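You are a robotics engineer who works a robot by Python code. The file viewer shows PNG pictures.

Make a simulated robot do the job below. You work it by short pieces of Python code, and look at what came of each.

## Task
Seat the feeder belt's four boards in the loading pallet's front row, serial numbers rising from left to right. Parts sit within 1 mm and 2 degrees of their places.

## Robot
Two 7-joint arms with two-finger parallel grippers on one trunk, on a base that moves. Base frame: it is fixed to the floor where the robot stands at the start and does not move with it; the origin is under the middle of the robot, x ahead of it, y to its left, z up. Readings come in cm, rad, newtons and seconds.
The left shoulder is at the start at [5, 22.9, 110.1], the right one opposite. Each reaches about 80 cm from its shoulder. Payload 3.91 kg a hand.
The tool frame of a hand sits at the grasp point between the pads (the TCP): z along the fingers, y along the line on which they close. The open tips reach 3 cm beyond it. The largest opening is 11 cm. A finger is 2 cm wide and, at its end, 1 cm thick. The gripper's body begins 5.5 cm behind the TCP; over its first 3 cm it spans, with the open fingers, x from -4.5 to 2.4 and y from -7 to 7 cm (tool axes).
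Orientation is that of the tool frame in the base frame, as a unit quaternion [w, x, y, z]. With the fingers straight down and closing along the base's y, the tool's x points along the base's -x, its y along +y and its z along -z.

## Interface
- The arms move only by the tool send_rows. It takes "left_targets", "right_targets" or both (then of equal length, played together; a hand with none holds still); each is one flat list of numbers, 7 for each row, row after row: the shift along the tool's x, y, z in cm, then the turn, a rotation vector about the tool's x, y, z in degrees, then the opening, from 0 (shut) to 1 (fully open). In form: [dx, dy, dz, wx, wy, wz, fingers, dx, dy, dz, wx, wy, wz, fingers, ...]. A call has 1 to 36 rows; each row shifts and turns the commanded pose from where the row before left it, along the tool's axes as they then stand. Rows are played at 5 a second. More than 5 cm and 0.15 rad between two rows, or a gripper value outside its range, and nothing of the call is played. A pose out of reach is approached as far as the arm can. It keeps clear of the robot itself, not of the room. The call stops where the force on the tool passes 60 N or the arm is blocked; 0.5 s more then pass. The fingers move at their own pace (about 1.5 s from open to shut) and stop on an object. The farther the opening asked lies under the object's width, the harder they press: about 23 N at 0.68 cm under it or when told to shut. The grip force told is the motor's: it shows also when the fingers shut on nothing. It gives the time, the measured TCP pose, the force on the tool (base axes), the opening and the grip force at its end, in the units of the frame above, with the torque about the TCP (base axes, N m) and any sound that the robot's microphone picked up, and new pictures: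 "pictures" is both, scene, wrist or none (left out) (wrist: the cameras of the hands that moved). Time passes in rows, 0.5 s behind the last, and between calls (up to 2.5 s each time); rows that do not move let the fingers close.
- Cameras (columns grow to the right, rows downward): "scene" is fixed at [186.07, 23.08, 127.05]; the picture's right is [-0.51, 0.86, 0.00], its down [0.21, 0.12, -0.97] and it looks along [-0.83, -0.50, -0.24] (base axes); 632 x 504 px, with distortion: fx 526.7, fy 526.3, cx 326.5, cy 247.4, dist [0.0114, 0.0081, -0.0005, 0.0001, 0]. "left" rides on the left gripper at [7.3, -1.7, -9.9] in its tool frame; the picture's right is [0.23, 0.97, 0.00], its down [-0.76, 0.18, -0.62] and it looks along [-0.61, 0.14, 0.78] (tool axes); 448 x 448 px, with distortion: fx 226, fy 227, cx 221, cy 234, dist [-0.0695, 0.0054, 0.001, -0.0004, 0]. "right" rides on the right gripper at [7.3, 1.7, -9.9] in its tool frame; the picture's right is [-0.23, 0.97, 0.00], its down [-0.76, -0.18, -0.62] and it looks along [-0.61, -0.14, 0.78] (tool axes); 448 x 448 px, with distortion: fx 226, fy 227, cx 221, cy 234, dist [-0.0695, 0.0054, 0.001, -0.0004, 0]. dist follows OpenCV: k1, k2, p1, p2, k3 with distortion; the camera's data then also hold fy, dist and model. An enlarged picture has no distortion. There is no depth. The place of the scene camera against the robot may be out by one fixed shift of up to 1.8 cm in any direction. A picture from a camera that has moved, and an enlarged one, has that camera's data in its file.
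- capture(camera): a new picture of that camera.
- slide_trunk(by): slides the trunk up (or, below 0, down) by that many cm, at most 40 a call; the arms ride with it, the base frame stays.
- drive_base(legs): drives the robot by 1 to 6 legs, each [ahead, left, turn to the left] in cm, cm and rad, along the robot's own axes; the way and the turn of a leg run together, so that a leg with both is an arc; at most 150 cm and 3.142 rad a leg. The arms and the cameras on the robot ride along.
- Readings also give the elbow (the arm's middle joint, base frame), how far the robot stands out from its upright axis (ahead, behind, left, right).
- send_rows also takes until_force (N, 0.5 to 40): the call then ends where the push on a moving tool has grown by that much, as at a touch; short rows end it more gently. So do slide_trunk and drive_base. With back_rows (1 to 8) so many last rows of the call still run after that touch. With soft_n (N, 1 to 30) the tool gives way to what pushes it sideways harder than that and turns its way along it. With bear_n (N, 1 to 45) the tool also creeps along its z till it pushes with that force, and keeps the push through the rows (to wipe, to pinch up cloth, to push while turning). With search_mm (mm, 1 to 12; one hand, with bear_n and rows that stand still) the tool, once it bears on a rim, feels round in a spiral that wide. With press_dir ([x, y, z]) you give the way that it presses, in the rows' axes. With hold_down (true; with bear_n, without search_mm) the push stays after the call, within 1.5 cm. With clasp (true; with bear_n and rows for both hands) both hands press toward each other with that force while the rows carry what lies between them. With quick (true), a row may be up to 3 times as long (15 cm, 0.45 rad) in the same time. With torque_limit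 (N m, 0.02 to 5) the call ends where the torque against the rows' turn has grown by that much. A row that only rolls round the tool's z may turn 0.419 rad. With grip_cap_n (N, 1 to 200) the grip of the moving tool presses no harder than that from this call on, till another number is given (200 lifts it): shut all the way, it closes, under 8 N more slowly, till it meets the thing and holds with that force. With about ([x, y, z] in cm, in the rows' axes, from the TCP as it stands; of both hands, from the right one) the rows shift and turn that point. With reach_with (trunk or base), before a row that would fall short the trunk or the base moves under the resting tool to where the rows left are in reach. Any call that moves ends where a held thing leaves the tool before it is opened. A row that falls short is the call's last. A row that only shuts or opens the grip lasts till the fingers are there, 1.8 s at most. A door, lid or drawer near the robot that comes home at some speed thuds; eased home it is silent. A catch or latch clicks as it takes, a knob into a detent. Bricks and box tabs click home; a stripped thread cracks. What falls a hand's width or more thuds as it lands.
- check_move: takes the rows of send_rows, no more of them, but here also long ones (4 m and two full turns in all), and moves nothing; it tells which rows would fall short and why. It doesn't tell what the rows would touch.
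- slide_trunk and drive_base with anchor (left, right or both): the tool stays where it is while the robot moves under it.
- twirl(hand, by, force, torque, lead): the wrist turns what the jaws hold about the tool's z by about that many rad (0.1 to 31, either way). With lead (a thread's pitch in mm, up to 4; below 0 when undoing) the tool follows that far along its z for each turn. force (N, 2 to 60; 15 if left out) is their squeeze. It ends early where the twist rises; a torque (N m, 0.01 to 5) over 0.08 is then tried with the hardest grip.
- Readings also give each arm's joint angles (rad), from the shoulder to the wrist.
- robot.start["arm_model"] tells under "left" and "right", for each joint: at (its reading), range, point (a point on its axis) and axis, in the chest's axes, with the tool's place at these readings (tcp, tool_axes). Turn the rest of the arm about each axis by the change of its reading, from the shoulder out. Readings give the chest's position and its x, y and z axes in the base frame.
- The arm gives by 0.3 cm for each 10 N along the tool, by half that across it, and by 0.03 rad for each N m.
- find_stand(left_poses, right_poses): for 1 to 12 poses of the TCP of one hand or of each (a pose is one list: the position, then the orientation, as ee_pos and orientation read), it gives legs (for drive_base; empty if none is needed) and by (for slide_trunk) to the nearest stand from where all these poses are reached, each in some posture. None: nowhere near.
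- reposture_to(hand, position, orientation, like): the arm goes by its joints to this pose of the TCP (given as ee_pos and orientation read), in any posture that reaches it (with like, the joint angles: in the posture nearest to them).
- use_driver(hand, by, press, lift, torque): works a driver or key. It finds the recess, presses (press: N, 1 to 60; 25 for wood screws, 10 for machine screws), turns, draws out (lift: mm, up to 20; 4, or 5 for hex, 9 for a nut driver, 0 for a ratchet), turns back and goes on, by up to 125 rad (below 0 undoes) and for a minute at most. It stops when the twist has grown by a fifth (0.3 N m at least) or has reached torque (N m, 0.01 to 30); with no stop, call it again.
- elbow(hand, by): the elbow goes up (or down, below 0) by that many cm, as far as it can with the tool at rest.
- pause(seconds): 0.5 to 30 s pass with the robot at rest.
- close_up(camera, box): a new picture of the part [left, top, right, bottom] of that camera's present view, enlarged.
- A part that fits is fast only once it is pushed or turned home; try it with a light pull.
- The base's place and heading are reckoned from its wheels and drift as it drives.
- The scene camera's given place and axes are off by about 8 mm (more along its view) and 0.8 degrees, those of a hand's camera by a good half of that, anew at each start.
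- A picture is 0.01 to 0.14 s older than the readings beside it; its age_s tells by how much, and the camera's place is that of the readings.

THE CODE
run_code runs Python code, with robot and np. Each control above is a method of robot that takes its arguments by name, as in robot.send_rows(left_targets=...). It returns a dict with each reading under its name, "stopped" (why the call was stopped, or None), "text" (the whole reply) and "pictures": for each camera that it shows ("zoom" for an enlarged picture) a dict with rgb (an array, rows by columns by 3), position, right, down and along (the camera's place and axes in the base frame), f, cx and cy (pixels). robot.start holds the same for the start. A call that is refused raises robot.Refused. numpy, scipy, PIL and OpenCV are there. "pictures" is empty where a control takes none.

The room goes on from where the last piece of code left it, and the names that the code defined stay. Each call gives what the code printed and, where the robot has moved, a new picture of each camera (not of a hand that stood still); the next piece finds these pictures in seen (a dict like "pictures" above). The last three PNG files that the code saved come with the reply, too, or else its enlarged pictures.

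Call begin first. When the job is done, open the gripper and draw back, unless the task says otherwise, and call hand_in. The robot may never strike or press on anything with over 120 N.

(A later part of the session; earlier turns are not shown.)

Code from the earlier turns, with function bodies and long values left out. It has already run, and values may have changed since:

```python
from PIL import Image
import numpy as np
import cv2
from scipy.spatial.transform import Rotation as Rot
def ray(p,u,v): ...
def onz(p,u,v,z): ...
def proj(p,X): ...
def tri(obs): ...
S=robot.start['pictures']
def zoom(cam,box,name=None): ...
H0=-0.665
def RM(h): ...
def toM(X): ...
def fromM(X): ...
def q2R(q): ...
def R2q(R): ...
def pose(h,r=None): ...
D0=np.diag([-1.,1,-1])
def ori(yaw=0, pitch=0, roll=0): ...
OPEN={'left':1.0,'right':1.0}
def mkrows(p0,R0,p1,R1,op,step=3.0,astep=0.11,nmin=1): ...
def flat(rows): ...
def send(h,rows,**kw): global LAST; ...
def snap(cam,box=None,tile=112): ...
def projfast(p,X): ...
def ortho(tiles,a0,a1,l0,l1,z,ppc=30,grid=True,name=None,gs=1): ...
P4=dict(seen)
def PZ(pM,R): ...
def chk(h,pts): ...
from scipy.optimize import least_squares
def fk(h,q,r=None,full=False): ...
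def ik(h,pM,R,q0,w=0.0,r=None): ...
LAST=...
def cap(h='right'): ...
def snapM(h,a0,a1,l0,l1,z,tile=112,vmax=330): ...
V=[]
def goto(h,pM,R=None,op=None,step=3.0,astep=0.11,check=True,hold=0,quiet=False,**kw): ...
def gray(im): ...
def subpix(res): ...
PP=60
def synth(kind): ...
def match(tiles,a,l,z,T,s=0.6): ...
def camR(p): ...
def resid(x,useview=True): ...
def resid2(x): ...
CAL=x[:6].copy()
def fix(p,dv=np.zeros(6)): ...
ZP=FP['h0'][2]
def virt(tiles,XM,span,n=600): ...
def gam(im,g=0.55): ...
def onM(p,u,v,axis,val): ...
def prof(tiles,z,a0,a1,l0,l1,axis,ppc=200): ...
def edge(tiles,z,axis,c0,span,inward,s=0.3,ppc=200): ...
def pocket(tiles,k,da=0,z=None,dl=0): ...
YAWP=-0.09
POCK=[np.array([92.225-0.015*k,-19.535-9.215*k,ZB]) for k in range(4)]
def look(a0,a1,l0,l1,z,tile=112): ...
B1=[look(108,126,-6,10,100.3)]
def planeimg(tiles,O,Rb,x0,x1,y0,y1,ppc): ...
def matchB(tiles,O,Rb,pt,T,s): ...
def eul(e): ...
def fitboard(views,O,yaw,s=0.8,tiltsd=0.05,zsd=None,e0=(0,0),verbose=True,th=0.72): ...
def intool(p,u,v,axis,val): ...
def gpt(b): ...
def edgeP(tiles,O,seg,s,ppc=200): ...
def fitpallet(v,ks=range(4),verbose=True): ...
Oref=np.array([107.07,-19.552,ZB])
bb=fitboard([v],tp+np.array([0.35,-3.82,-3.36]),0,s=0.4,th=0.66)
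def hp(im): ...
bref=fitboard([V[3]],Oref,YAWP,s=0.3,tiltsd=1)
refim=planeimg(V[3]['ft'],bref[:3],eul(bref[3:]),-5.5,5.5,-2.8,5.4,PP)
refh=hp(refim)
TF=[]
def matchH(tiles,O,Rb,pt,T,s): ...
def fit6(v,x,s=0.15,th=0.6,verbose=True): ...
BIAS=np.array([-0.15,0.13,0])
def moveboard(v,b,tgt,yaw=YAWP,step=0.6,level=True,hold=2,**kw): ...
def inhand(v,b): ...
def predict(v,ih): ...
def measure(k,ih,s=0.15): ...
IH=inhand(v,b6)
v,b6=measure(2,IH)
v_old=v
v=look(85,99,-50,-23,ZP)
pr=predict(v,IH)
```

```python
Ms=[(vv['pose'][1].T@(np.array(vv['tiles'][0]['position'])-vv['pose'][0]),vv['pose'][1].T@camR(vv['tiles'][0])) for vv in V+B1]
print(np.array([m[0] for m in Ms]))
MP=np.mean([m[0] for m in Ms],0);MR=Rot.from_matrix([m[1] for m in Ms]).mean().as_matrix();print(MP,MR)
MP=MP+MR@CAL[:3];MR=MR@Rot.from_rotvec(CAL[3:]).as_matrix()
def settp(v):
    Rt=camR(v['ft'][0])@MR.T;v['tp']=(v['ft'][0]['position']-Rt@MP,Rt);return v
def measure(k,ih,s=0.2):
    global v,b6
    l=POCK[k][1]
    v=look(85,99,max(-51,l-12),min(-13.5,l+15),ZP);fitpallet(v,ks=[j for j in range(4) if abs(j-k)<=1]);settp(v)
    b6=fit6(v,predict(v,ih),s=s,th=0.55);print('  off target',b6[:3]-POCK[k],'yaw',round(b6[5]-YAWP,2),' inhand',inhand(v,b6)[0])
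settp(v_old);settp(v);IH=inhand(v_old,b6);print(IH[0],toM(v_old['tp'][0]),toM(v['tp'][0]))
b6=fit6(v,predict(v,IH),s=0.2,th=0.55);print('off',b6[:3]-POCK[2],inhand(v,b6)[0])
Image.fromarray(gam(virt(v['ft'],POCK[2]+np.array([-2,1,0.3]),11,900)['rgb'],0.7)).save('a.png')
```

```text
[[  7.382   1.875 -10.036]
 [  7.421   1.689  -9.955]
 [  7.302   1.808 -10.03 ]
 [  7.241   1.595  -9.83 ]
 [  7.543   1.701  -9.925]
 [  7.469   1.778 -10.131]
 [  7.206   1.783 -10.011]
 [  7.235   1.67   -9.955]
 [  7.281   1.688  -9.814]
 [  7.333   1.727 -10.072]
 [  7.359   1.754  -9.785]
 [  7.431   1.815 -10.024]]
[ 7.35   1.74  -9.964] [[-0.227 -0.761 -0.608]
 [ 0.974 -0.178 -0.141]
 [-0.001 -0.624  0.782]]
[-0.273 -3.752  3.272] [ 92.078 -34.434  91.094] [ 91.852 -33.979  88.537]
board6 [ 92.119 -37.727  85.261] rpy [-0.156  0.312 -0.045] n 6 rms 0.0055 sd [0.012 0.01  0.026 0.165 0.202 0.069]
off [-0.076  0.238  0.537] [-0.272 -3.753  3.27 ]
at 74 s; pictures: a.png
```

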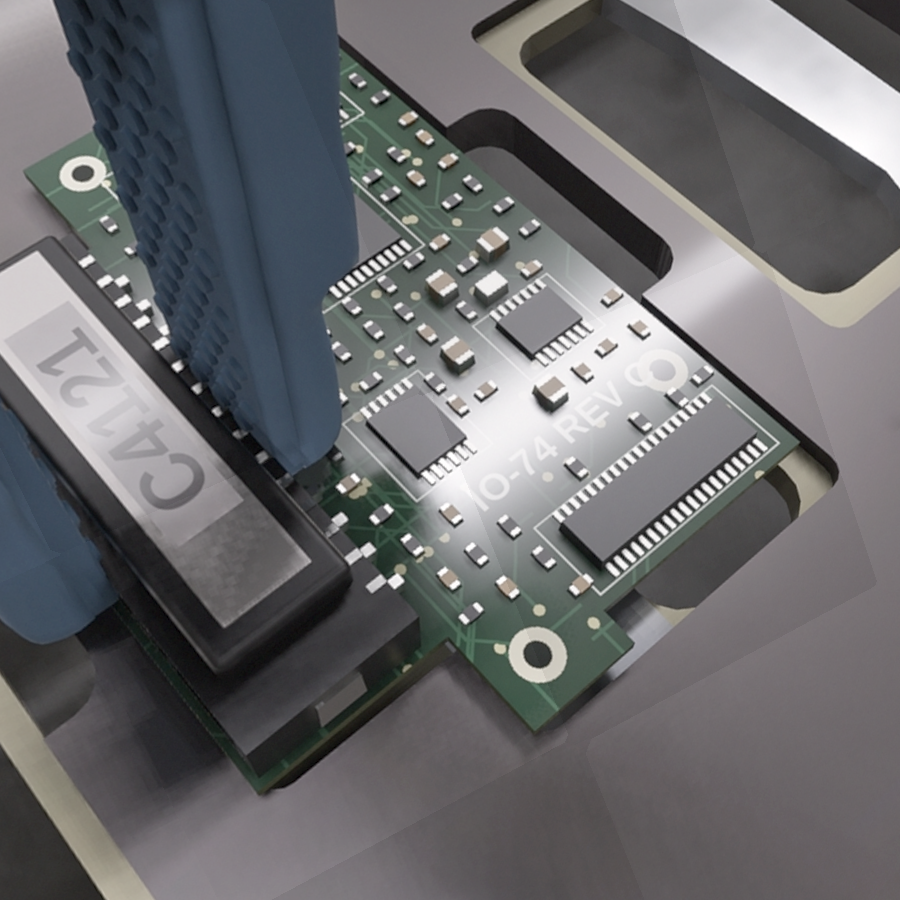

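```python
moveboard(v,b6,POCK[2]+[0,0,0.55],step=0.15,hold=3)
measure(2,IH)
print(LAST['right_joint angles'])
Image.fromarray(gam(virt(v['ft'],POCK[2]+np.array([-2,1,0.3]),11,700)['rgb'],0.7)).save('a.png')
```

```text
F [-0.154  0.197 -0.06 ] w 2.03 tcp [ 91.788 -34.275  88.56 ]
pallet fit: n 53 inliers [21, 8, 19] rms 0.0047 dv [-0.101 -0.062 -0.105] [-0.012 -0.019 -0.031]
board6 [ 92.128 -37.962  85.26 ] rpy [-0.115  0.354 -0.092] n 6 rms 0.0051 sd [0.012 0.01  0.026 0.165 0.204 0.07 ]
  off target [-0.067  0.003  0.536] yaw -0.0  inhand [-0.27  -3.752  3.267]
[1.52, 2.091, -1.934, 1.93, 1.447, -1.182, 0.38]
at 75 s; pictures: scene, a.png
```

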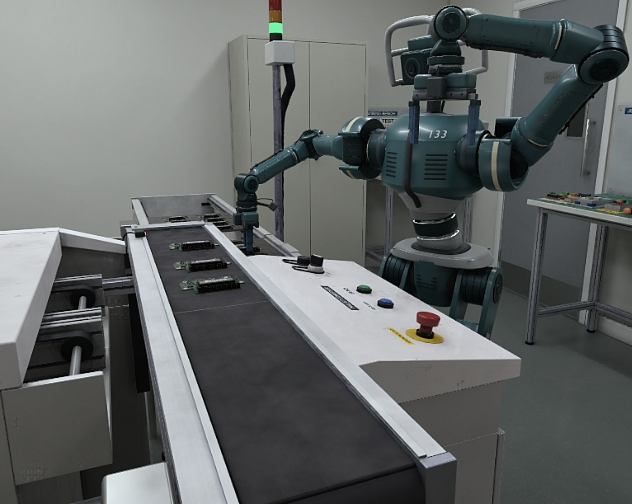

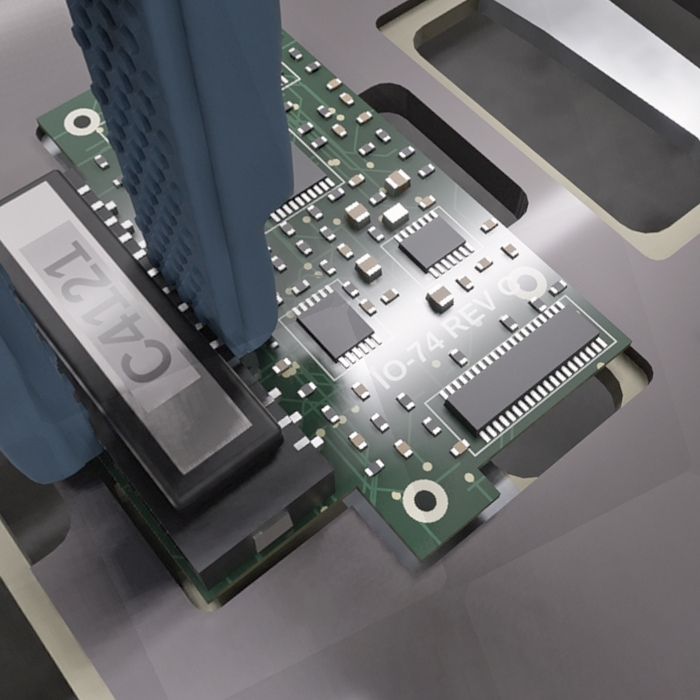

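```python
moveboard(v,b6,POCK[2]+[0,0,0.38],step=0.1,hold=3)
measure(2,IH)
Image.fromarray(gam(virt(v['ft'],POCK[2]+np.array([-2,1,0.3]),11,700)['rgb'],0.7)).save('a.png')
```

```text
F [ 0.127 -0.129 -0.38 ] w 2.03 tcp [ 91.826 -34.194  88.37 ]
pallet fit: n 54 inliers [21, 13, 19] rms 0.0065 dv [-0.184 -0.169 -0.007] [0.054 0.064 0.103]
board6 [ 92.127 -37.962  85.144] rpy [-0.15   0.361 -0.08 ] n 6 rms 0.0053 sd [0.012 0.01  0.026 0.165 0.204 0.069]
  off target [-0.068  0.003  0.42 ] yaw 0.01  inhand [-0.269 -3.751  3.266]
at 76 s; pictures: scene, a.png
```

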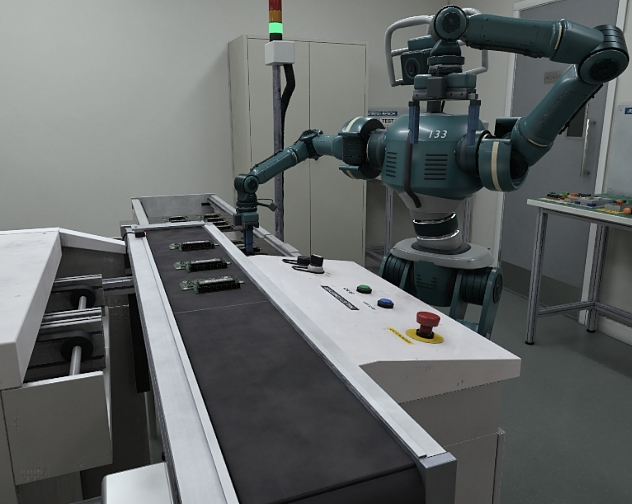

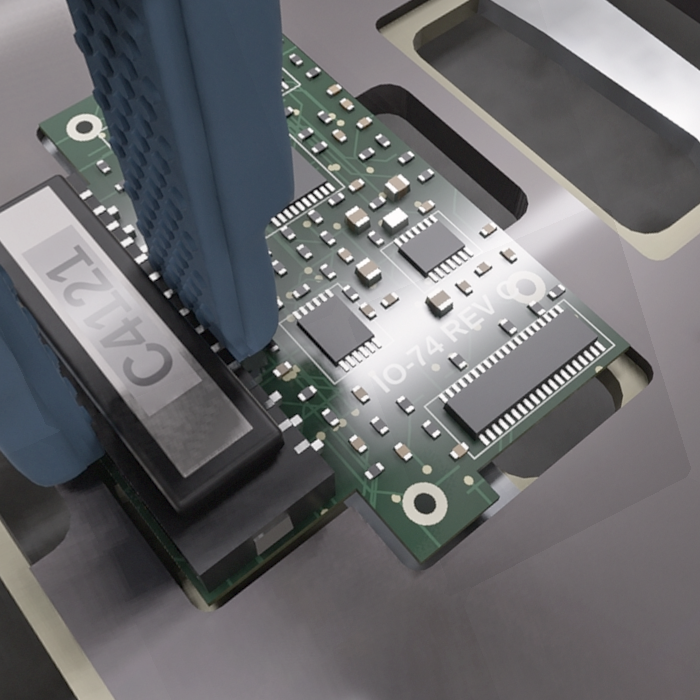

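```python
moveboard(v,b6,POCK[2]+[0.04,0,0.38],step=0.1,hold=3)
measure(2,IH)
Image.fromarray(gam(virt(v['ft'],POCK[2]+np.array([-2,1,0.3]),11,500)['rgb'],0.7)).save('a.png')
```

```text
F [ 0.15   0.117 -0.08 ] w 2.03 tcp [ 91.983 -34.313  88.44 ]
pallet fit: n 49 inliers [21, 9, 19] rms 0.0053 dv [-0.167 -0.11   0.106] [ 0.133 -0.013  0.089]
board6 [ 92.221 -38.116  85.132] rpy [-0.325 -0.134 -0.069] n 6 rms 0.0050 sd [0.012 0.01  0.026 0.163 0.201 0.069]
  off target [ 0.026 -0.151  0.408] yaw 0.02  inhand [-0.272 -3.753  3.273]
at 78 s; pictures: scene, a.png
```

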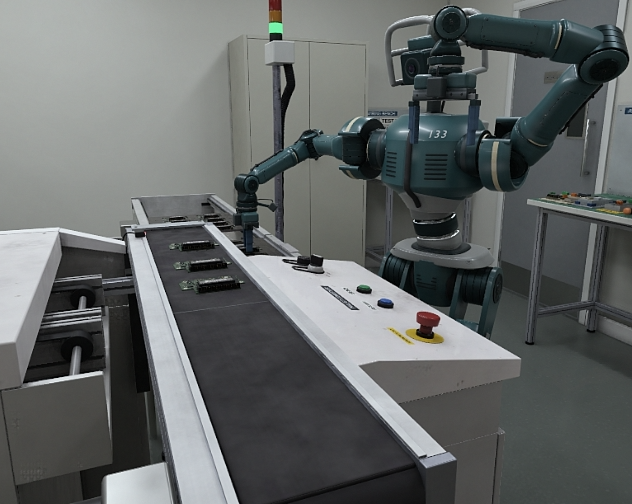

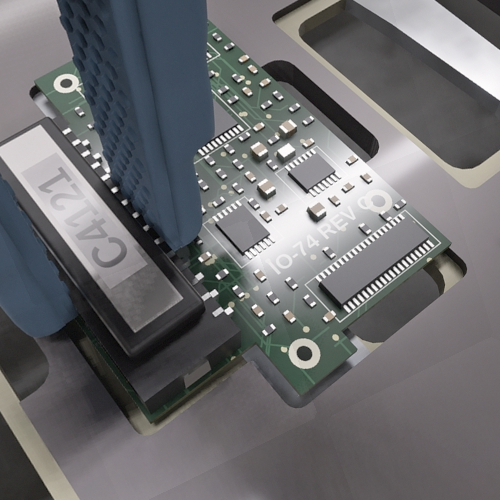

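```python
def shift(d,step=0.1,hold=3,**kw):
    Rt=v['tp'][1];d=Rt.T@fromM(d);n=max(1,int(np.ceil(np.linalg.norm(d)/step)))
    r=send('right',[list(d/n)+[0,0,0,OPEN['right']]]*n+[[0,0,0,0,0,0,OPEN['right']]]*hold,**kw)
    print('F',toM(r.get('right_mean force',r['right_ft_force'])),'w',r['right_width'],'tcp',toM(r['right_ee_pos']));return r
def show(k,n=600): Image.fromarray(gam(virt(v['ft'],POCK[k]+np.array([-2,1,0.3]),11,n)['rgb'],0.7)).save('a.png')
shift([-0.01,0.13,0])
measure(2,IH);show(2,500)
```

```text
F [0.269 0.224 0.05 ] w 2.03 tcp [ 91.929 -34.114  88.59 ]
pallet fit: n 53 inliers [21, 6, 19] rms 0.0051 dv [-0.024 -0.099  0.036] [-0.004  0.052  0.105]
board6 [ 92.275 -37.968  85.217] rpy [-0.323 -0.151 -0.067] n 6 rms 0.0051 sd [0.012 0.01  0.026 0.163 0.202 0.07 ]
  off target [ 0.08  -0.003  0.493] yaw 0.02  inhand [-0.272 -3.753  3.273]
at 79 s; pictures: scene, a.png
```

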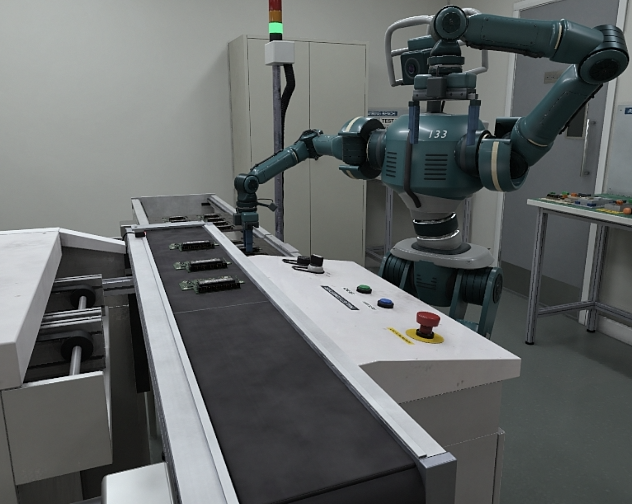

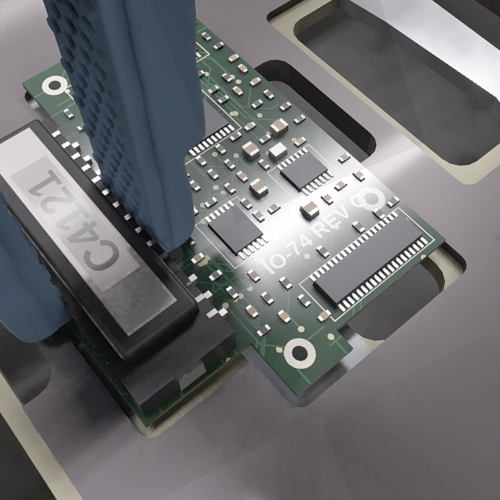

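```python
shift([-0.06,0.0,-0.1])
measure(2,IH);show(2,500)
```

```text
F [ 0.098 -0.19  -0.23 ] w 2.03 tcp [ 91.911 -34.14   88.31 ]
pallet fit: n 54 inliers [21, 13, 19] rms 0.0063 dv [-0.097 -0.08   0.027] [-0.075  0.018  0.058]
board6 [ 92.201 -37.938  85.017] rpy [-0.304 -0.125 -0.094] n 6 rms 0.0052 sd [0.012 0.01  0.026 0.162 0.201 0.07 ]
  off target [0.006 0.027 0.293] yaw -0.0  inhand [-0.271 -3.752  3.271]
at 80 s; pictures: scene, a.png
```

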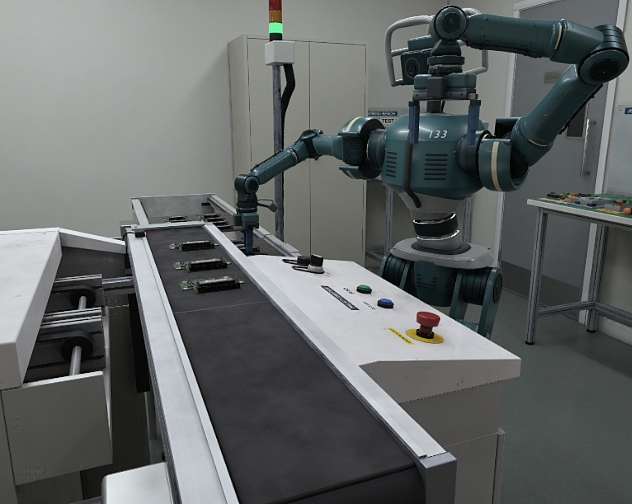

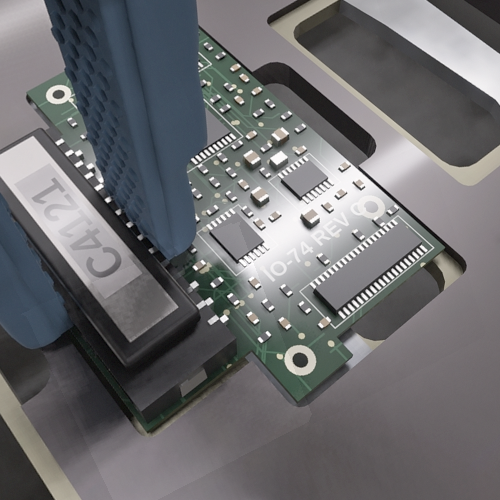

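```python
LAST=robot.slide_trunk(by=-0.25,until_force=5);print(LAST['stopped'],toM(LAST['right_ft_force']),toM(LAST['right_ee_pos']))
measure(2,IH);show(2,500)
```

```text
None [-0.202  0.096  0.5  ] [ 91.953 -34.145  88.05 ]
pallet fit: n 53 inliers [21, 12, 18] rms 0.0050 dv [-0.084 -0.049 -0.079] [ 0.072 -0.006  0.032]
board6 [ 92.214 -37.929  84.789] rpy [-0.366 -0.156 -0.065] n 6 rms 0.0048 sd [0.012 0.01  0.025 0.162 0.196 0.068]
  off target [0.019 0.036 0.065] yaw 0.03  inhand [-0.273 -3.755  3.279]
at 81 s; pictures: scene, a.png
```

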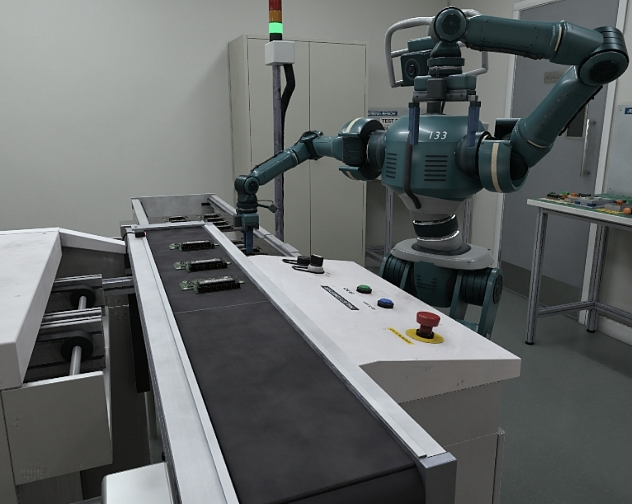

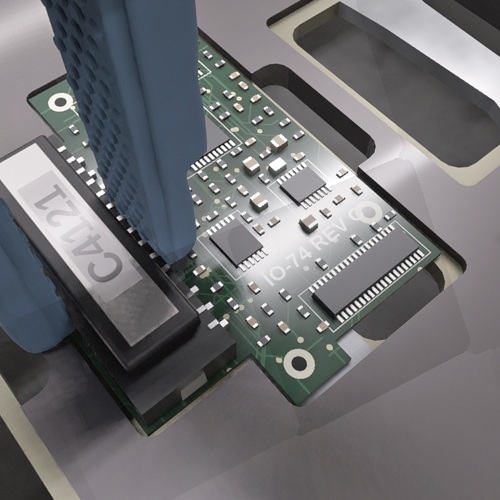

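```python
LAST=robot.slide_trunk(by=-0.1,until_force=5);print(LAST['stopped'],toM(LAST['right_ft_force']),toM(LAST['right_ee_pos']))
LAST=robot.pause(seconds=1);print(toM(LAST.get('right_mean force',LAST['right_ft_force'])))
measure(2,IH);show(2,500)
```

```text
None [ 1.202 -0.074  1.3  ] [ 91.945 -34.151  88.04 ]
[ 0.33  -0.275  2.61 ]
pallet fit: n 53 inliers [21, 12, 18] rms 0.0047 dv [-0.088 -0.047 -0.069] [ 0.068 -0.003  0.041]
board6 [ 92.203 -37.932  84.783] rpy [-0.296  0.038 -0.104] n 6 rms 0.0051 sd [0.012 0.01  0.026 0.163 0.204 0.07 ]
  off target [0.008 0.033 0.059] yaw -0.01  inhand [-0.269 -3.753  3.273]
at 82 s; pictures: scene, a.png
```

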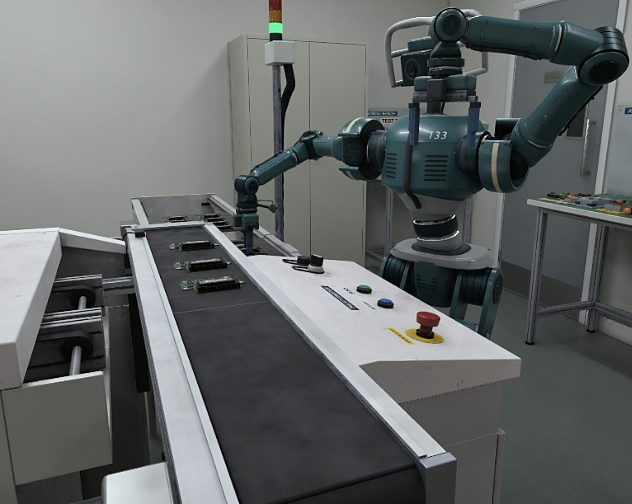

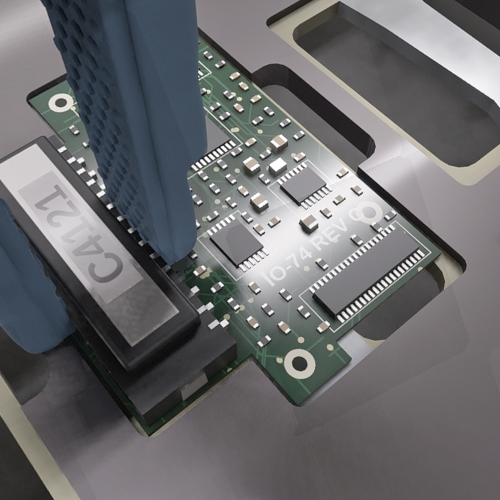

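```python
def release():
    global LAST
    OPEN['right']=0.29
    r=send('right',[[0,0,0,0,0,0,o] for o in (0.22,0.25,0.29,0.29,0.29)]);print('w',r['right_width'],toM(r['right_mean force']))
    LAST=robot.slide_trunk(by=0.4+TR[0]);TR[0]=0
    rows=[[0,0,-0.5,0,0,0,0.29]]*3+[[0,0,-1.5,0,0,0,0.29]]*2+[[0,0,0,0,0,0,0.29]]
    send('right',rows)
TR=[0.35]
release()
def verify(k,op=0.9):
    global v
    goto('right',[94,POCK[k][1]+1,96],ori(),op=op,hold=3,quiet=True)
    l=POCK[k][1]
    v=look(85,99,max(-51,l-12),min(-13.5,l+15),ZP);fitpallet(v,ks=[j for j in range(4) if abs(j-k)<=1]);settp(v)
    b=fit6(v,np.r_[POCK[k],0,0,YAWP],s=0.25,th=0.55);print('  seated: off target',b[:3]-POCK[k],'rpy',b[3:]-[0,0,YAWP])
    _=ortho(v['ft'],85,99,l-8,l+10,ZP,50,name='a.png')
verify(2)
```

```text
w 3.19 [-0.078  0.358  2.85 ]
pallet fit: n 66 inliers [21, 23, 22] rms 0.0054 dv [-0.006 -0.014 -0.032] [-0.059  0.078  0.068]
board6 [ 92.217 -37.985  84.741] rpy [-0.447  0.268 -0.329] n 11 rms 0.0031 sd [0.003 0.003 0.018 0.216 0.175 0.034]
  seated: off target [ 0.022 -0.02   0.017] rpy [-0.447  0.268 -0.239]
at 87 s; pictures: scene, right, left, a.png
```

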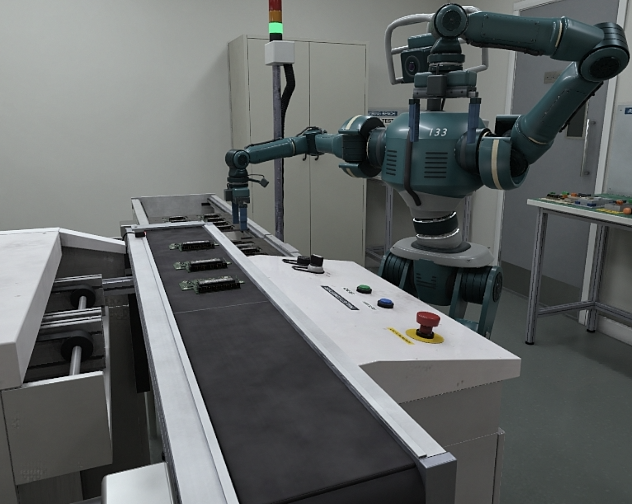

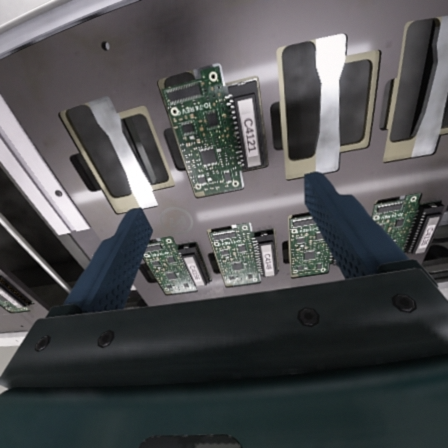

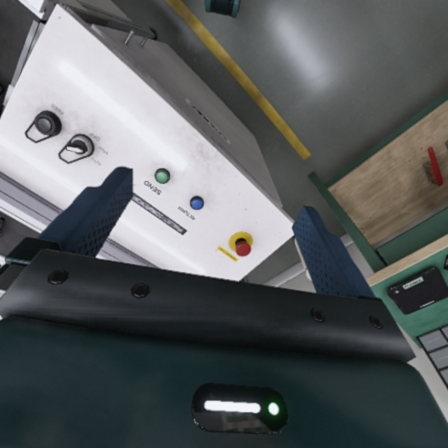

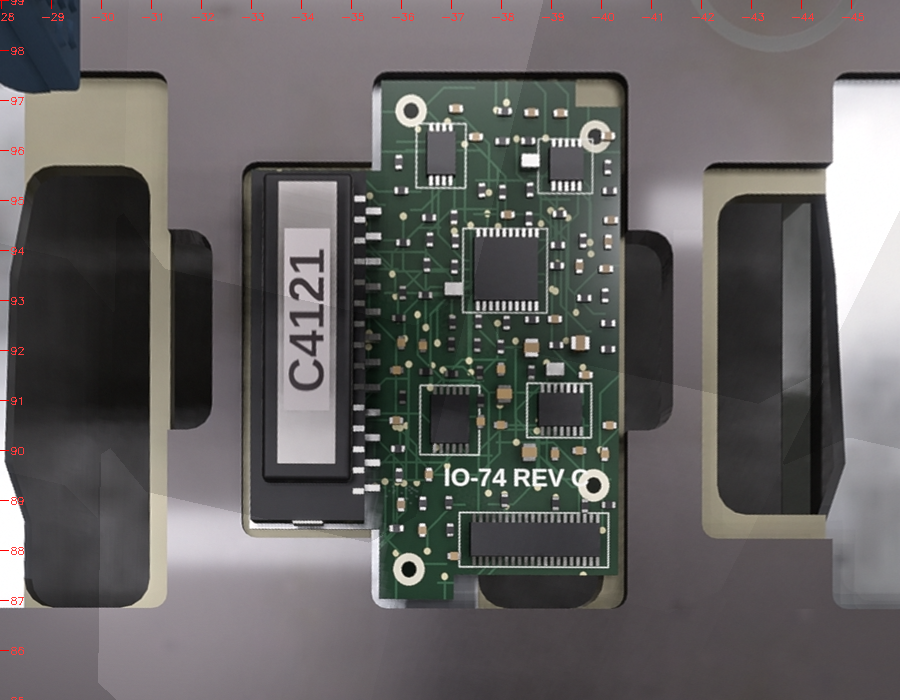

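```python
def tobelt():
    global v,b6
    goto('right',[96,-18,112],ori(),op=0.36,quiet=True)
    goto('right',[112,2,112],ori(),hold=3)
    v=settp(look(109,126,-3,10,100.7))
    _=ortho(v['ft'],106,128,-8,12,100.7,35,name='a.png')
tobelt()
b6=fitboard([v],np.array([116.5,2.4,100.75]),0,s=1.2)
```

```text
right at [112.246   1.947 112.1  ] err [ 0.246 -0.053  0.1  ] ang [ 0.108 -0.037  0.036] F [ 0.185 -0.236 -0.1  ] w 4.0 elb [ 93.362 -19.914 121.65 ]
numpy/_core/fromnumeric.py:3860: RuntimeWarning: Mean of empty slice.
  return _methods._mean(a, axis=axis, dtype=dtype,
numpy/_core/_methods.py:144: RuntimeWarning: invalid value encountered in scalar divide
  ret = ret.dtype.type(ret / rcount)
board [116.5    2.4  100.75] rpy [0. 0. 0.] m [0.3, 0, 0, 0] rms nan
at 92 s; pictures: scene, right, a.png
```

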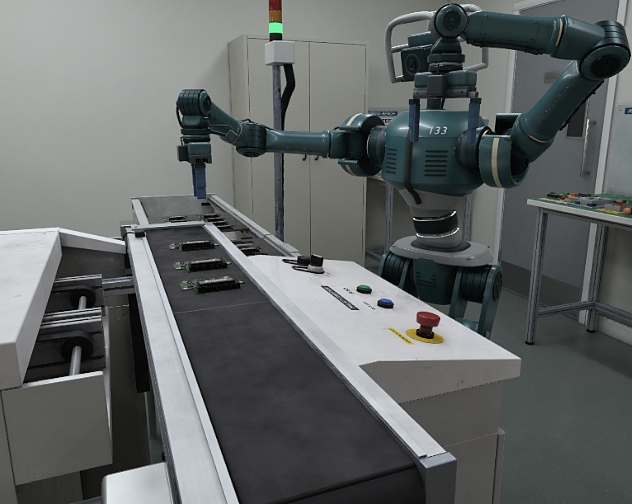

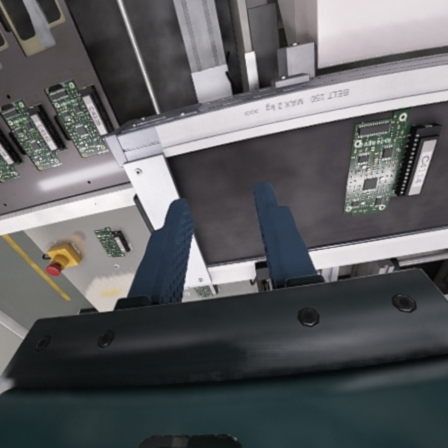

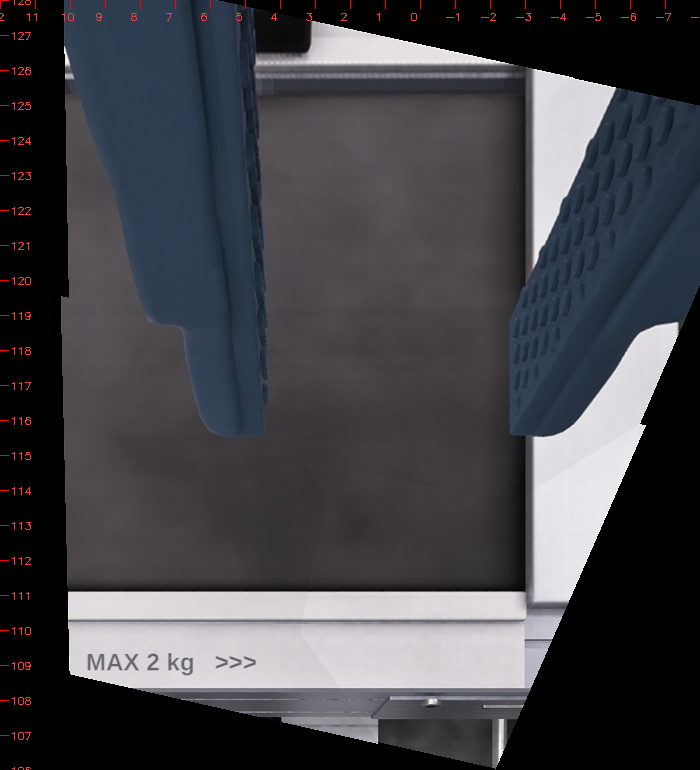

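```python
PL=cap('left')
X,e=tri([(P4['left'],388,194),(PL,327,187),(S['left'],261,232)]);print('bench corner',toM(X),e)
X,e=tri([(P4['left'],388,194),(PL,327,187)]);print('bench corner',toM(X),e)
z=X[2]
for uv in [(388,194),(415,100),(444,15)]: print(toM(onz(P4['left'],*uv,z)))
for uv in [(327,187),(440,108)]: print(toM(onz(PL,*uv,z)))
print('floor',toM(onz(PL,312,177,0)),toM(onz(P4['left'],358,196,0)))
goto('left',[72,12,124],ori(-30,28))
```

```text
bench corner [ 63.932 120.147  20.114] [0.7477548437704219, 1.1142619374241547, 0.4726713108500126]
bench corner [ 64.713 112.142  29.85 ] [0.023961977839518197, 0.023961977839519387]
[ 64.694 112.123  29.85 ]
[ 18.221 110.857  29.85 ]
[-23.891 114.469  29.85 ]
[ 64.732 112.16   29.85 ]
[  6.61  114.599  29.85 ]
floor [ 67.972 120.182   0.   ] [ 67.255 118.01    0.   ]
left at [ 71.574  11.939 124.1  ] err [-0.426 -0.061  0.1  ] ang [ 0.122  0.158 -0.203] F [ 0.404 -0.191  0.9  ] w 11.02 elb [ 62.842  32.134 141.99 ]
at 94 s; pictures: scene, left
```

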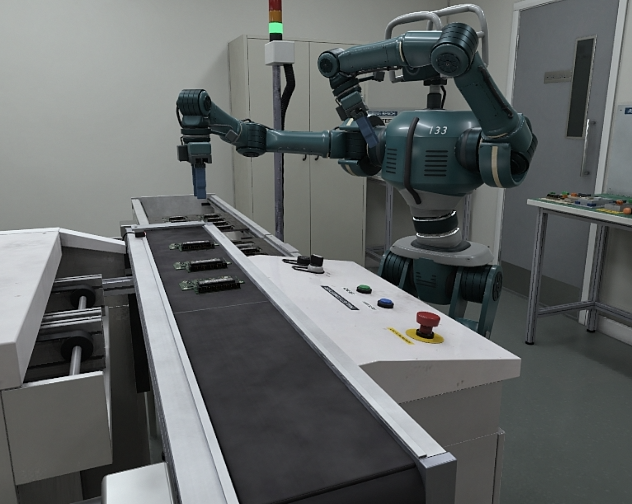

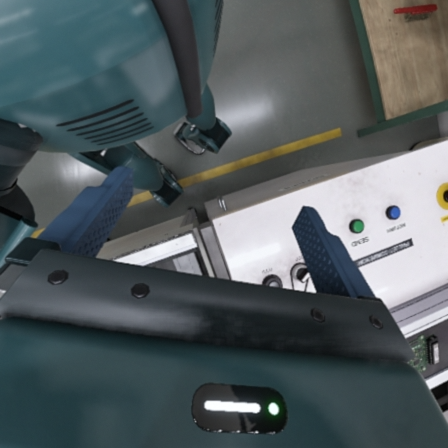

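```python
PL2=seen['left']
for z in (30,40,50): print(z,toM(onz(PL2,168,205,z)),toM(onz(PL2,182,190,z)),toM(onz(PL2,230,135,z)))
X,e=tri([(PL2,229,134),(PL,238,14)]);print('left knee',toM(X),e)
X,e=tri([(PL2,223,210),(PL,145,39)]);print('handle',toM(X),e)
X,e=tri([(PL2,220,201),(PL,131,32)]);print('handle',toM(X),e)
goto('left',[72,36,126],ori(20,0))
print(toM(list(LAST['robot x, y, heading'][:2])+[0]),LAST['trunk travel left (down, up)'])
```

```text
30 [71.29  -3.711 30.   ] [66.997  4.697 30.   ] [50.853 33.41  30.   ]
40 [71.107 -2.299 40.   ] [67.219  5.318 40.   ] [52.595 31.328 40.   ]
50 [70.925 -0.887 50.   ] [67.44   5.938 50.   ] [54.336 29.246 50.   ]
left knee [52.337 30.451 42.789] [0.26208383263522383, 0.2620838326352357]
handle [76.663 17.182 60.063] [1.653919912240782, 1.6539199122407606]
handle [74.504 16.49  70.432] [0.1563649800120071, 0.15636498001201912]
left at [ 72.204  36.045 126.03 ] err [0.204 0.045 0.03 ] ang [-0.262 -0.19   0.156] F [0.359 0.028 0.4  ] w 11.02 elb [ 45.619  50.144 141.6  ]
[47.681  5.492  0.   ] [-42.1, 8.2]
at 97 s; pictures: scene, left
```

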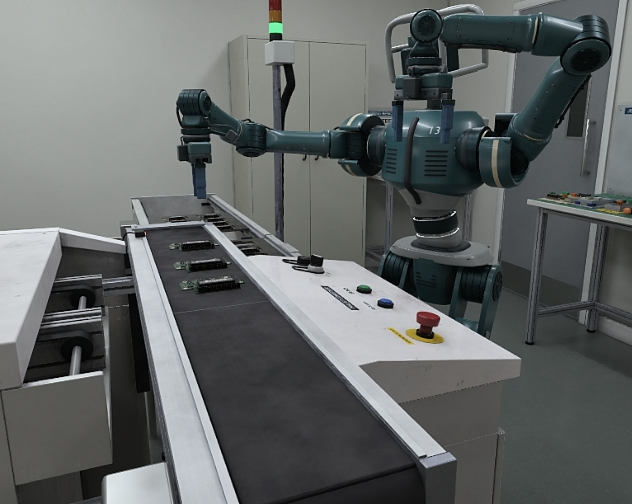

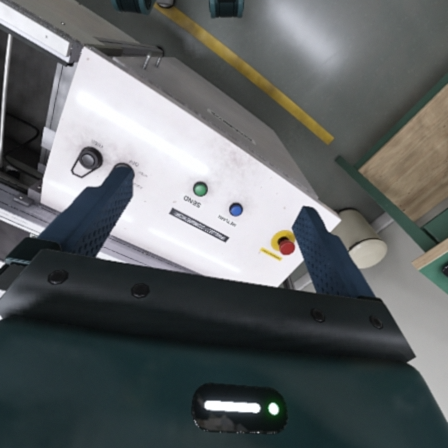

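```python
def driveM(a,l,hd=-0.149):
    global LAST
    x,y,h=LAST['robot x, y, heading'];d=RM(h).T@(fromM([a,l,0])-np.array([x,y,0]))
    legs=[[float(d[0]),float(d[1]),0]]
    if abs(hd-h)>0.02: legs.append([0,0,float(hd-h)])
    LAST=robot.drive_base(legs=legs)
    print(LAST['stopped'],'robot',toM(list(LAST['robot x, y, heading'][:2])+[0]),LAST['robot x, y, heading'][2],'tcp',toM(LAST['right_ee_pos']),'w',LAST['right_width'])
driveM(47.7,19.5)
goto('right',[112,15.5,112],ori(),hold=3)
v=settp(look(109,126,11,24,100.7))
_=ortho(v['ft'],106,128,6,26,100.7,35,name='a.png')
```

```text
stopped in leg 1: the robot was blocked (no touch is felt); the commanded pose is now the measured one robot [47.937  9.379  0.   ] -0.146 tcp [112.123   5.232 112.14 ] w 4.0
right at [111.964  15.158 112.07 ] err [-0.036 -0.342  0.07 ] ang [0.146 0.071 0.036] F [-0.366 -0.668 -0.2  ] w 4.0 elb [ 94.652  -7.655 122.15 ]
at 103 s; pictures: scene, right, left, a.png
```

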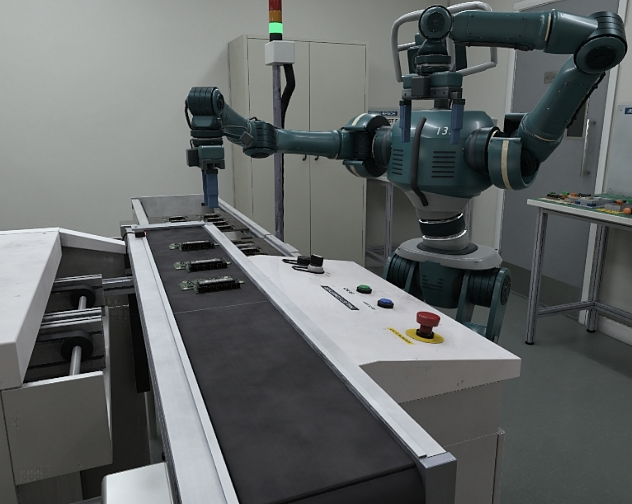

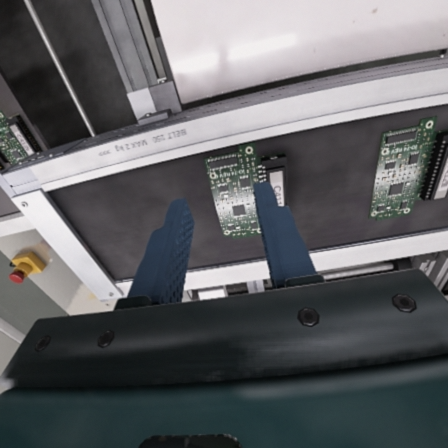

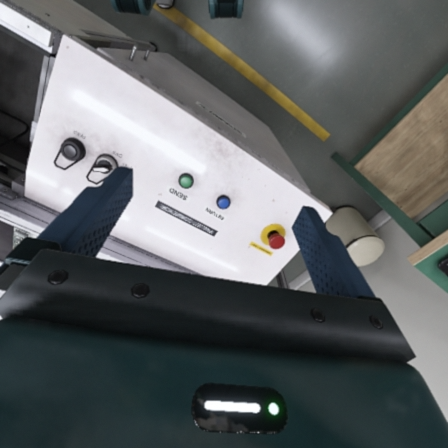

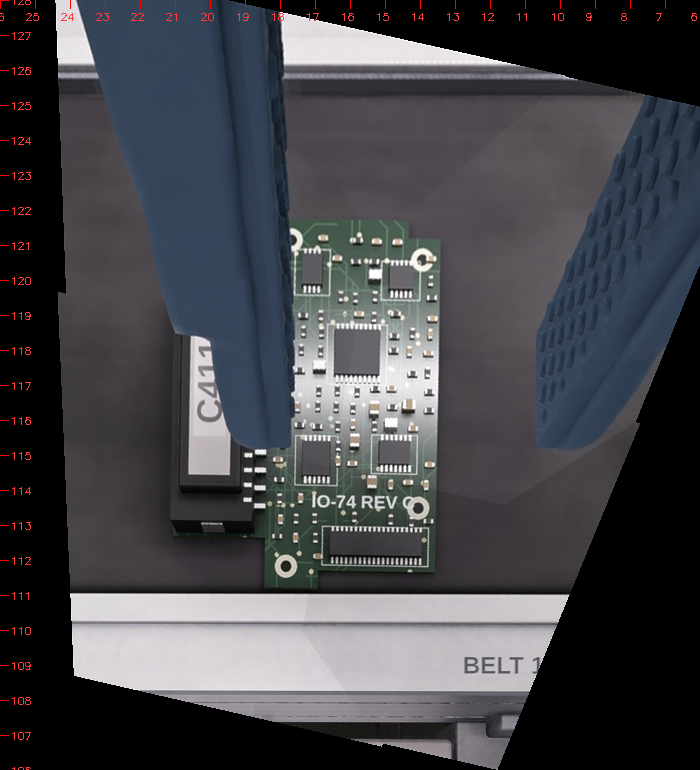

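```python
def fake(a,l,hdM,z=120):
    R=RM(H0+np.radians(hdM));c=fromM([a,l,z]);return {'chest axes':R.T.tolist(),'chest position':c.tolist()}
qn=np.array(LAST['right_joint angles']);print(qn)
for st,pts in [((43,24,45),[[116,19.8,104.2],[116,19.8,111],[92,-25,88],[92,-25,100]]),((43,42,45),[[118,37,104.2],[118,37,111]]),((43,8,45),[[92,-43.4,88],[92,-43.4,100],[92,-15.7,88]]),((43,8,30),[[92,-43.4,88],[92,-43.4,100],[92,-15.7,88]])]:
    for pM in pts:
        q,e,m=ik('right',pM,ori(),qn,w=0.3,r=fake(*st));print(st,pM,q,round(e,2),round(m,2),toM(fk('right',q,fake(*st),True)[2][3]))
driveM(43,9.4,hd=-0.146)
```

```text
[ 1.63   0.562 -1.281  1.045  1.452 -1.873  0.991]
(43, 24, 45) [116, 19.8, 104.2] [ 1.662  1.169 -1.599  1.105  1.578 -1.636  0.721] 0.0 0.37 [ 92.18    1.554 121.214]
(43, 24, 45) [116, 19.8, 111] [ 1.883  1.127 -1.716  1.045  1.617 -1.756  0.699] 0.0 0.25 [ 92.144   2.381 124.364]
(43, 24, 45) [92, -25, 88] [ 1.178  2.218 -2.028  1.443  1.997 -0.867 -0.206] 0.0 0.35 [ 69.465 -18.419 125.788]
(43, 24, 45) [92, -25, 100] [ 1.098  2.407 -1.67   1.535  1.96  -1.182 -0.182] 0.0 0.16 [ 64.757 -18.099 129.681]
(43, 42, 45) [118, 37, 104.2] [ 1.655  1.121 -1.592  0.965  1.57  -1.636  0.63 ] 0.0 0.37 [ 92.619  20.994 121.236]
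(43, 42, 45) [118, 37, 111] [ 1.862  1.075 -1.704  0.898  1.601 -1.754  0.602] 0.0 0.25 [ 92.559  21.946 124.482]
(43, 8, 45) [92, -43.4, 88] [ 1.303  2.234 -2.054  1.342  1.951 -0.953 -0.271] 0.0 0.33 [ 68.531 -34.934 123.783]
(43, 8, 45) [92, -43.4, 100] [ 1.137  2.389 -1.689  1.436  1.961 -1.215 -0.257] 0.0 0.18 [ 65.02  -34.377 128.725]
(43, 8, 45) [92, -15.7, 88] [ 0.477  2.036 -1.38   2.098  1.564 -0.645  0.9  ] 0.0 0.42 [ 79.223 -28.573 130.981]
(43, 8, 30) [92, -43.4, 88] [ 0.879  1.894 -1.652  1.395  1.984 -0.903 -0.13 ] 0.0 0.67 [ 68.388 -38.45  124.949]
(43, 8, 30) [92, -43.4, 100] [ 1.016  2.069 -1.402  1.488  1.864 -1.275 -0.079] 0.0 0.5 [ 63.371 -39.2   127.177]
(43, 8, 30) [92, -15.7, 88] [ 0.255  1.666 -0.775  2.004  1.428 -1.062  0.946] 0.0 0.51 [ 75.131 -35.673 121.855]
None robot [43.305  9.241  0.   ] -0.146 tcp [106.946  15.189 112.04 ] w 4.0
at 104 s; pictures: scene, right, left
```

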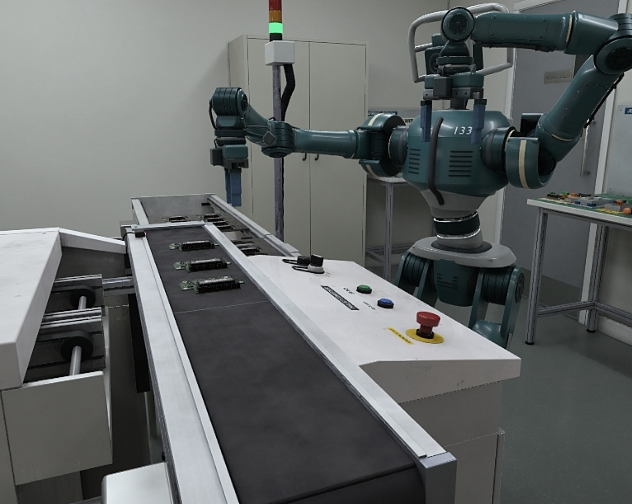

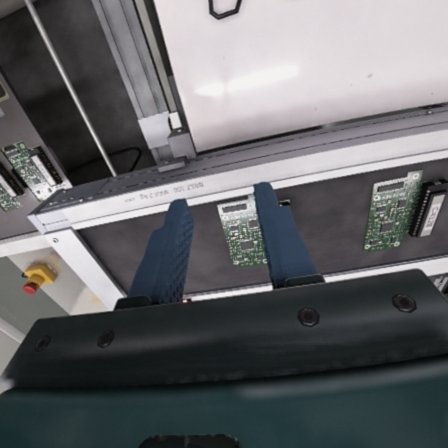

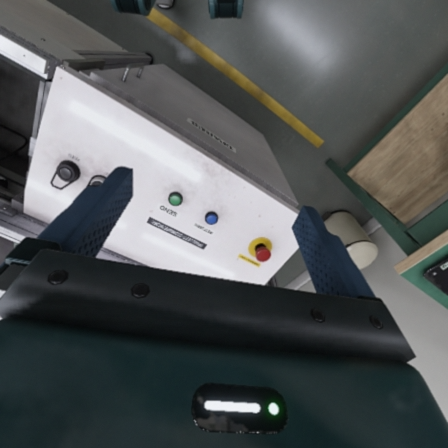

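```python
driveM(42,23,hd=H0+np.radians(48))
if not LAST['stopped']:
    goto('right',[112,16.5,112],ori(),hold=3)
    v=settp(look(109,126,11,24,100.7))
    _=ortho(v['ft'],106,128,6,26,100.7,35,name='a.png')
    b6=fitboard([v],np.array([116.3,16,100.75]),-1,s=1.2)
```

```text
None robot [41.854 22.209  0.   ] 0.158 tcp [101.077  47.452 111.95 ] w 4.0
right at [111.929  16.516 112.   ] err [-0.071  0.016  0.   ] ang [ 0.075  0.217 -0.181] F [ 0.309 -0.393  0.1  ] w 4.0 elb [ 90.292  -1.721 121.23 ]
board [116.326  16.03  100.749] rpy [-0.004  0.004 -0.95 ] m [0.91, 0.91, 0.81, 0.87] rms 0.0019
at 110 s; pictures: scene, right, left, a.png
```

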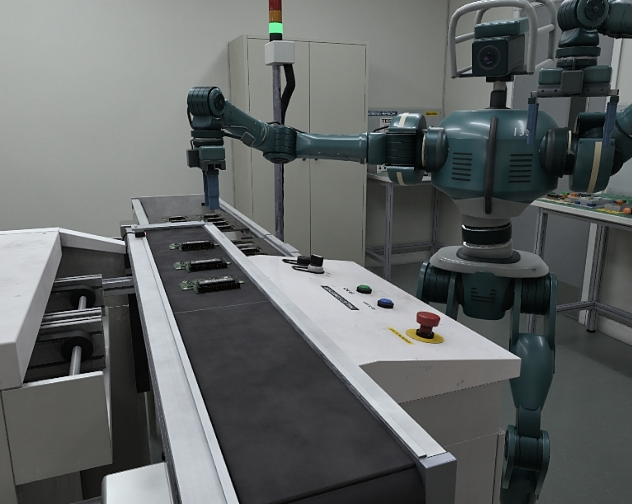

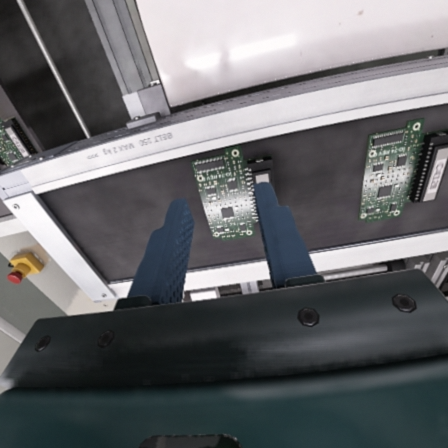

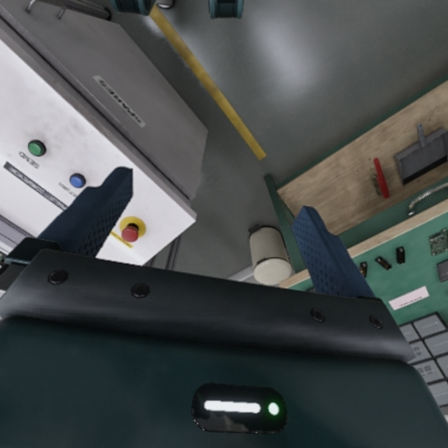

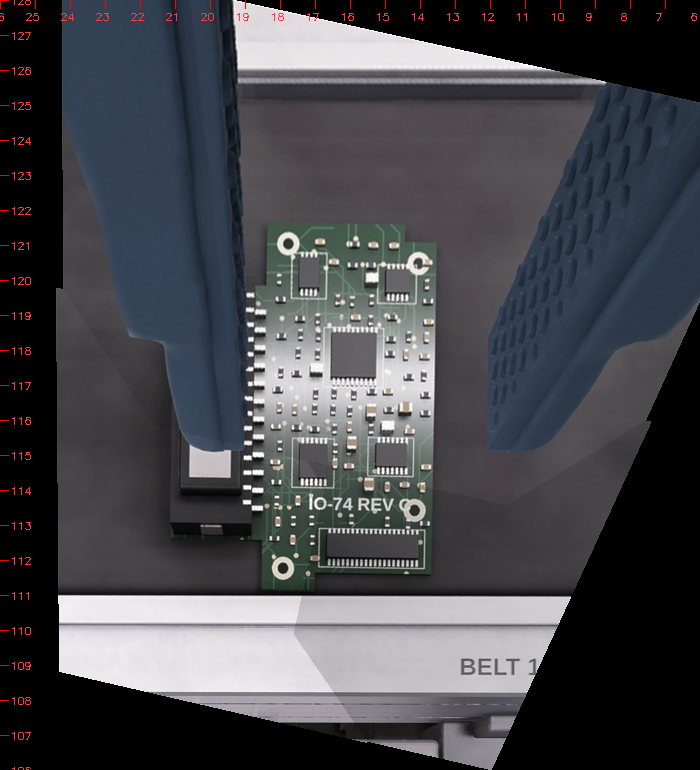

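```python
GH=3.40
def relook():
    global v,b6
    l=b6[1];a=b6[0]
    v=settp(look(a-6,a+6,l-3,l+6,100.75))
    b6=fitboard([v],b6[:3],b6[5],s=0.5,verbose=False,th=0.7);b6=fit6(v,b6,th=0.55)
    d=gpt(b6)+[0,0,GH]-toM(v['tp'][0])
    yaw=Rot.from_matrix(RM(H0).T@v['tp'][1]@D0).as_euler('xyz',degrees=True)
    print('  to go',d,'tool rpy',yaw,'board rpy',b6[3:]);return d
def approach():
    g=gpt(b6)
    goto('right',[g[0],g[1],107.5],ori(b6[5]),op=0.31,hold=1)
    goto('right',[g[0],g[1],g[2]+GH+1.3],ori(b6[5]),step=1,hold=3,until_force=5)
    d=relook()
    if np.abs(d[:2]).max()>0.08:
        shift([d[0],d[1],0],step=0.15);d=relook()
    Image.fromarray(gam(virt(v['ft'],gpt(b6)+np.array([-1,-1,0.5]),10,600)['rgb'],0.7)).save('a.png')
    return d
d=approach()
```

```text
right at [116.086  19.852 107.89 ] err [-0.204  0.001  0.39 ] ang [-0.077 -0.216  0.369] F [ 0.674  0.275 -0.4  ] w 3.4 elb [ 92.022   2.749 120.89 ]
right at [116.27   20.022 105.46 ] err [-0.019  0.171  0.011] ang [-0.115 -0.324 -0.101] F [-0.483  0.13   0.   ] w 3.4 elb [ 92.009   2.879 119.78 ]
Traceback (most recent call last):
  File "code54", line 20, in <module>
    d=approach()
  File "code54", line 15, in approach
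    d=relook()
  File "code54", line 7, in relook
    b6=fitboard([v],b6[:3],b6[5],s=0.5,verbose=False,th=0.7);b6=fit6(v,b6,th=0.55)
                                                                ~~~~^^^^^^^^^^^^^^
  File "code36", line 26, in fit6
    sd=np.sqrt(np.diag(np.linalg.inv(so.jac.T@so.jac)))
                       ~~~~~~~~~~~~~^^^^^^^^^^^^^^^^^
numpy.linalg.LinAlgError: Singular matrix
at 113 s; pictures: scene, right, 502_zoom.png, 503_zoom.png, 504_zoom.png
```

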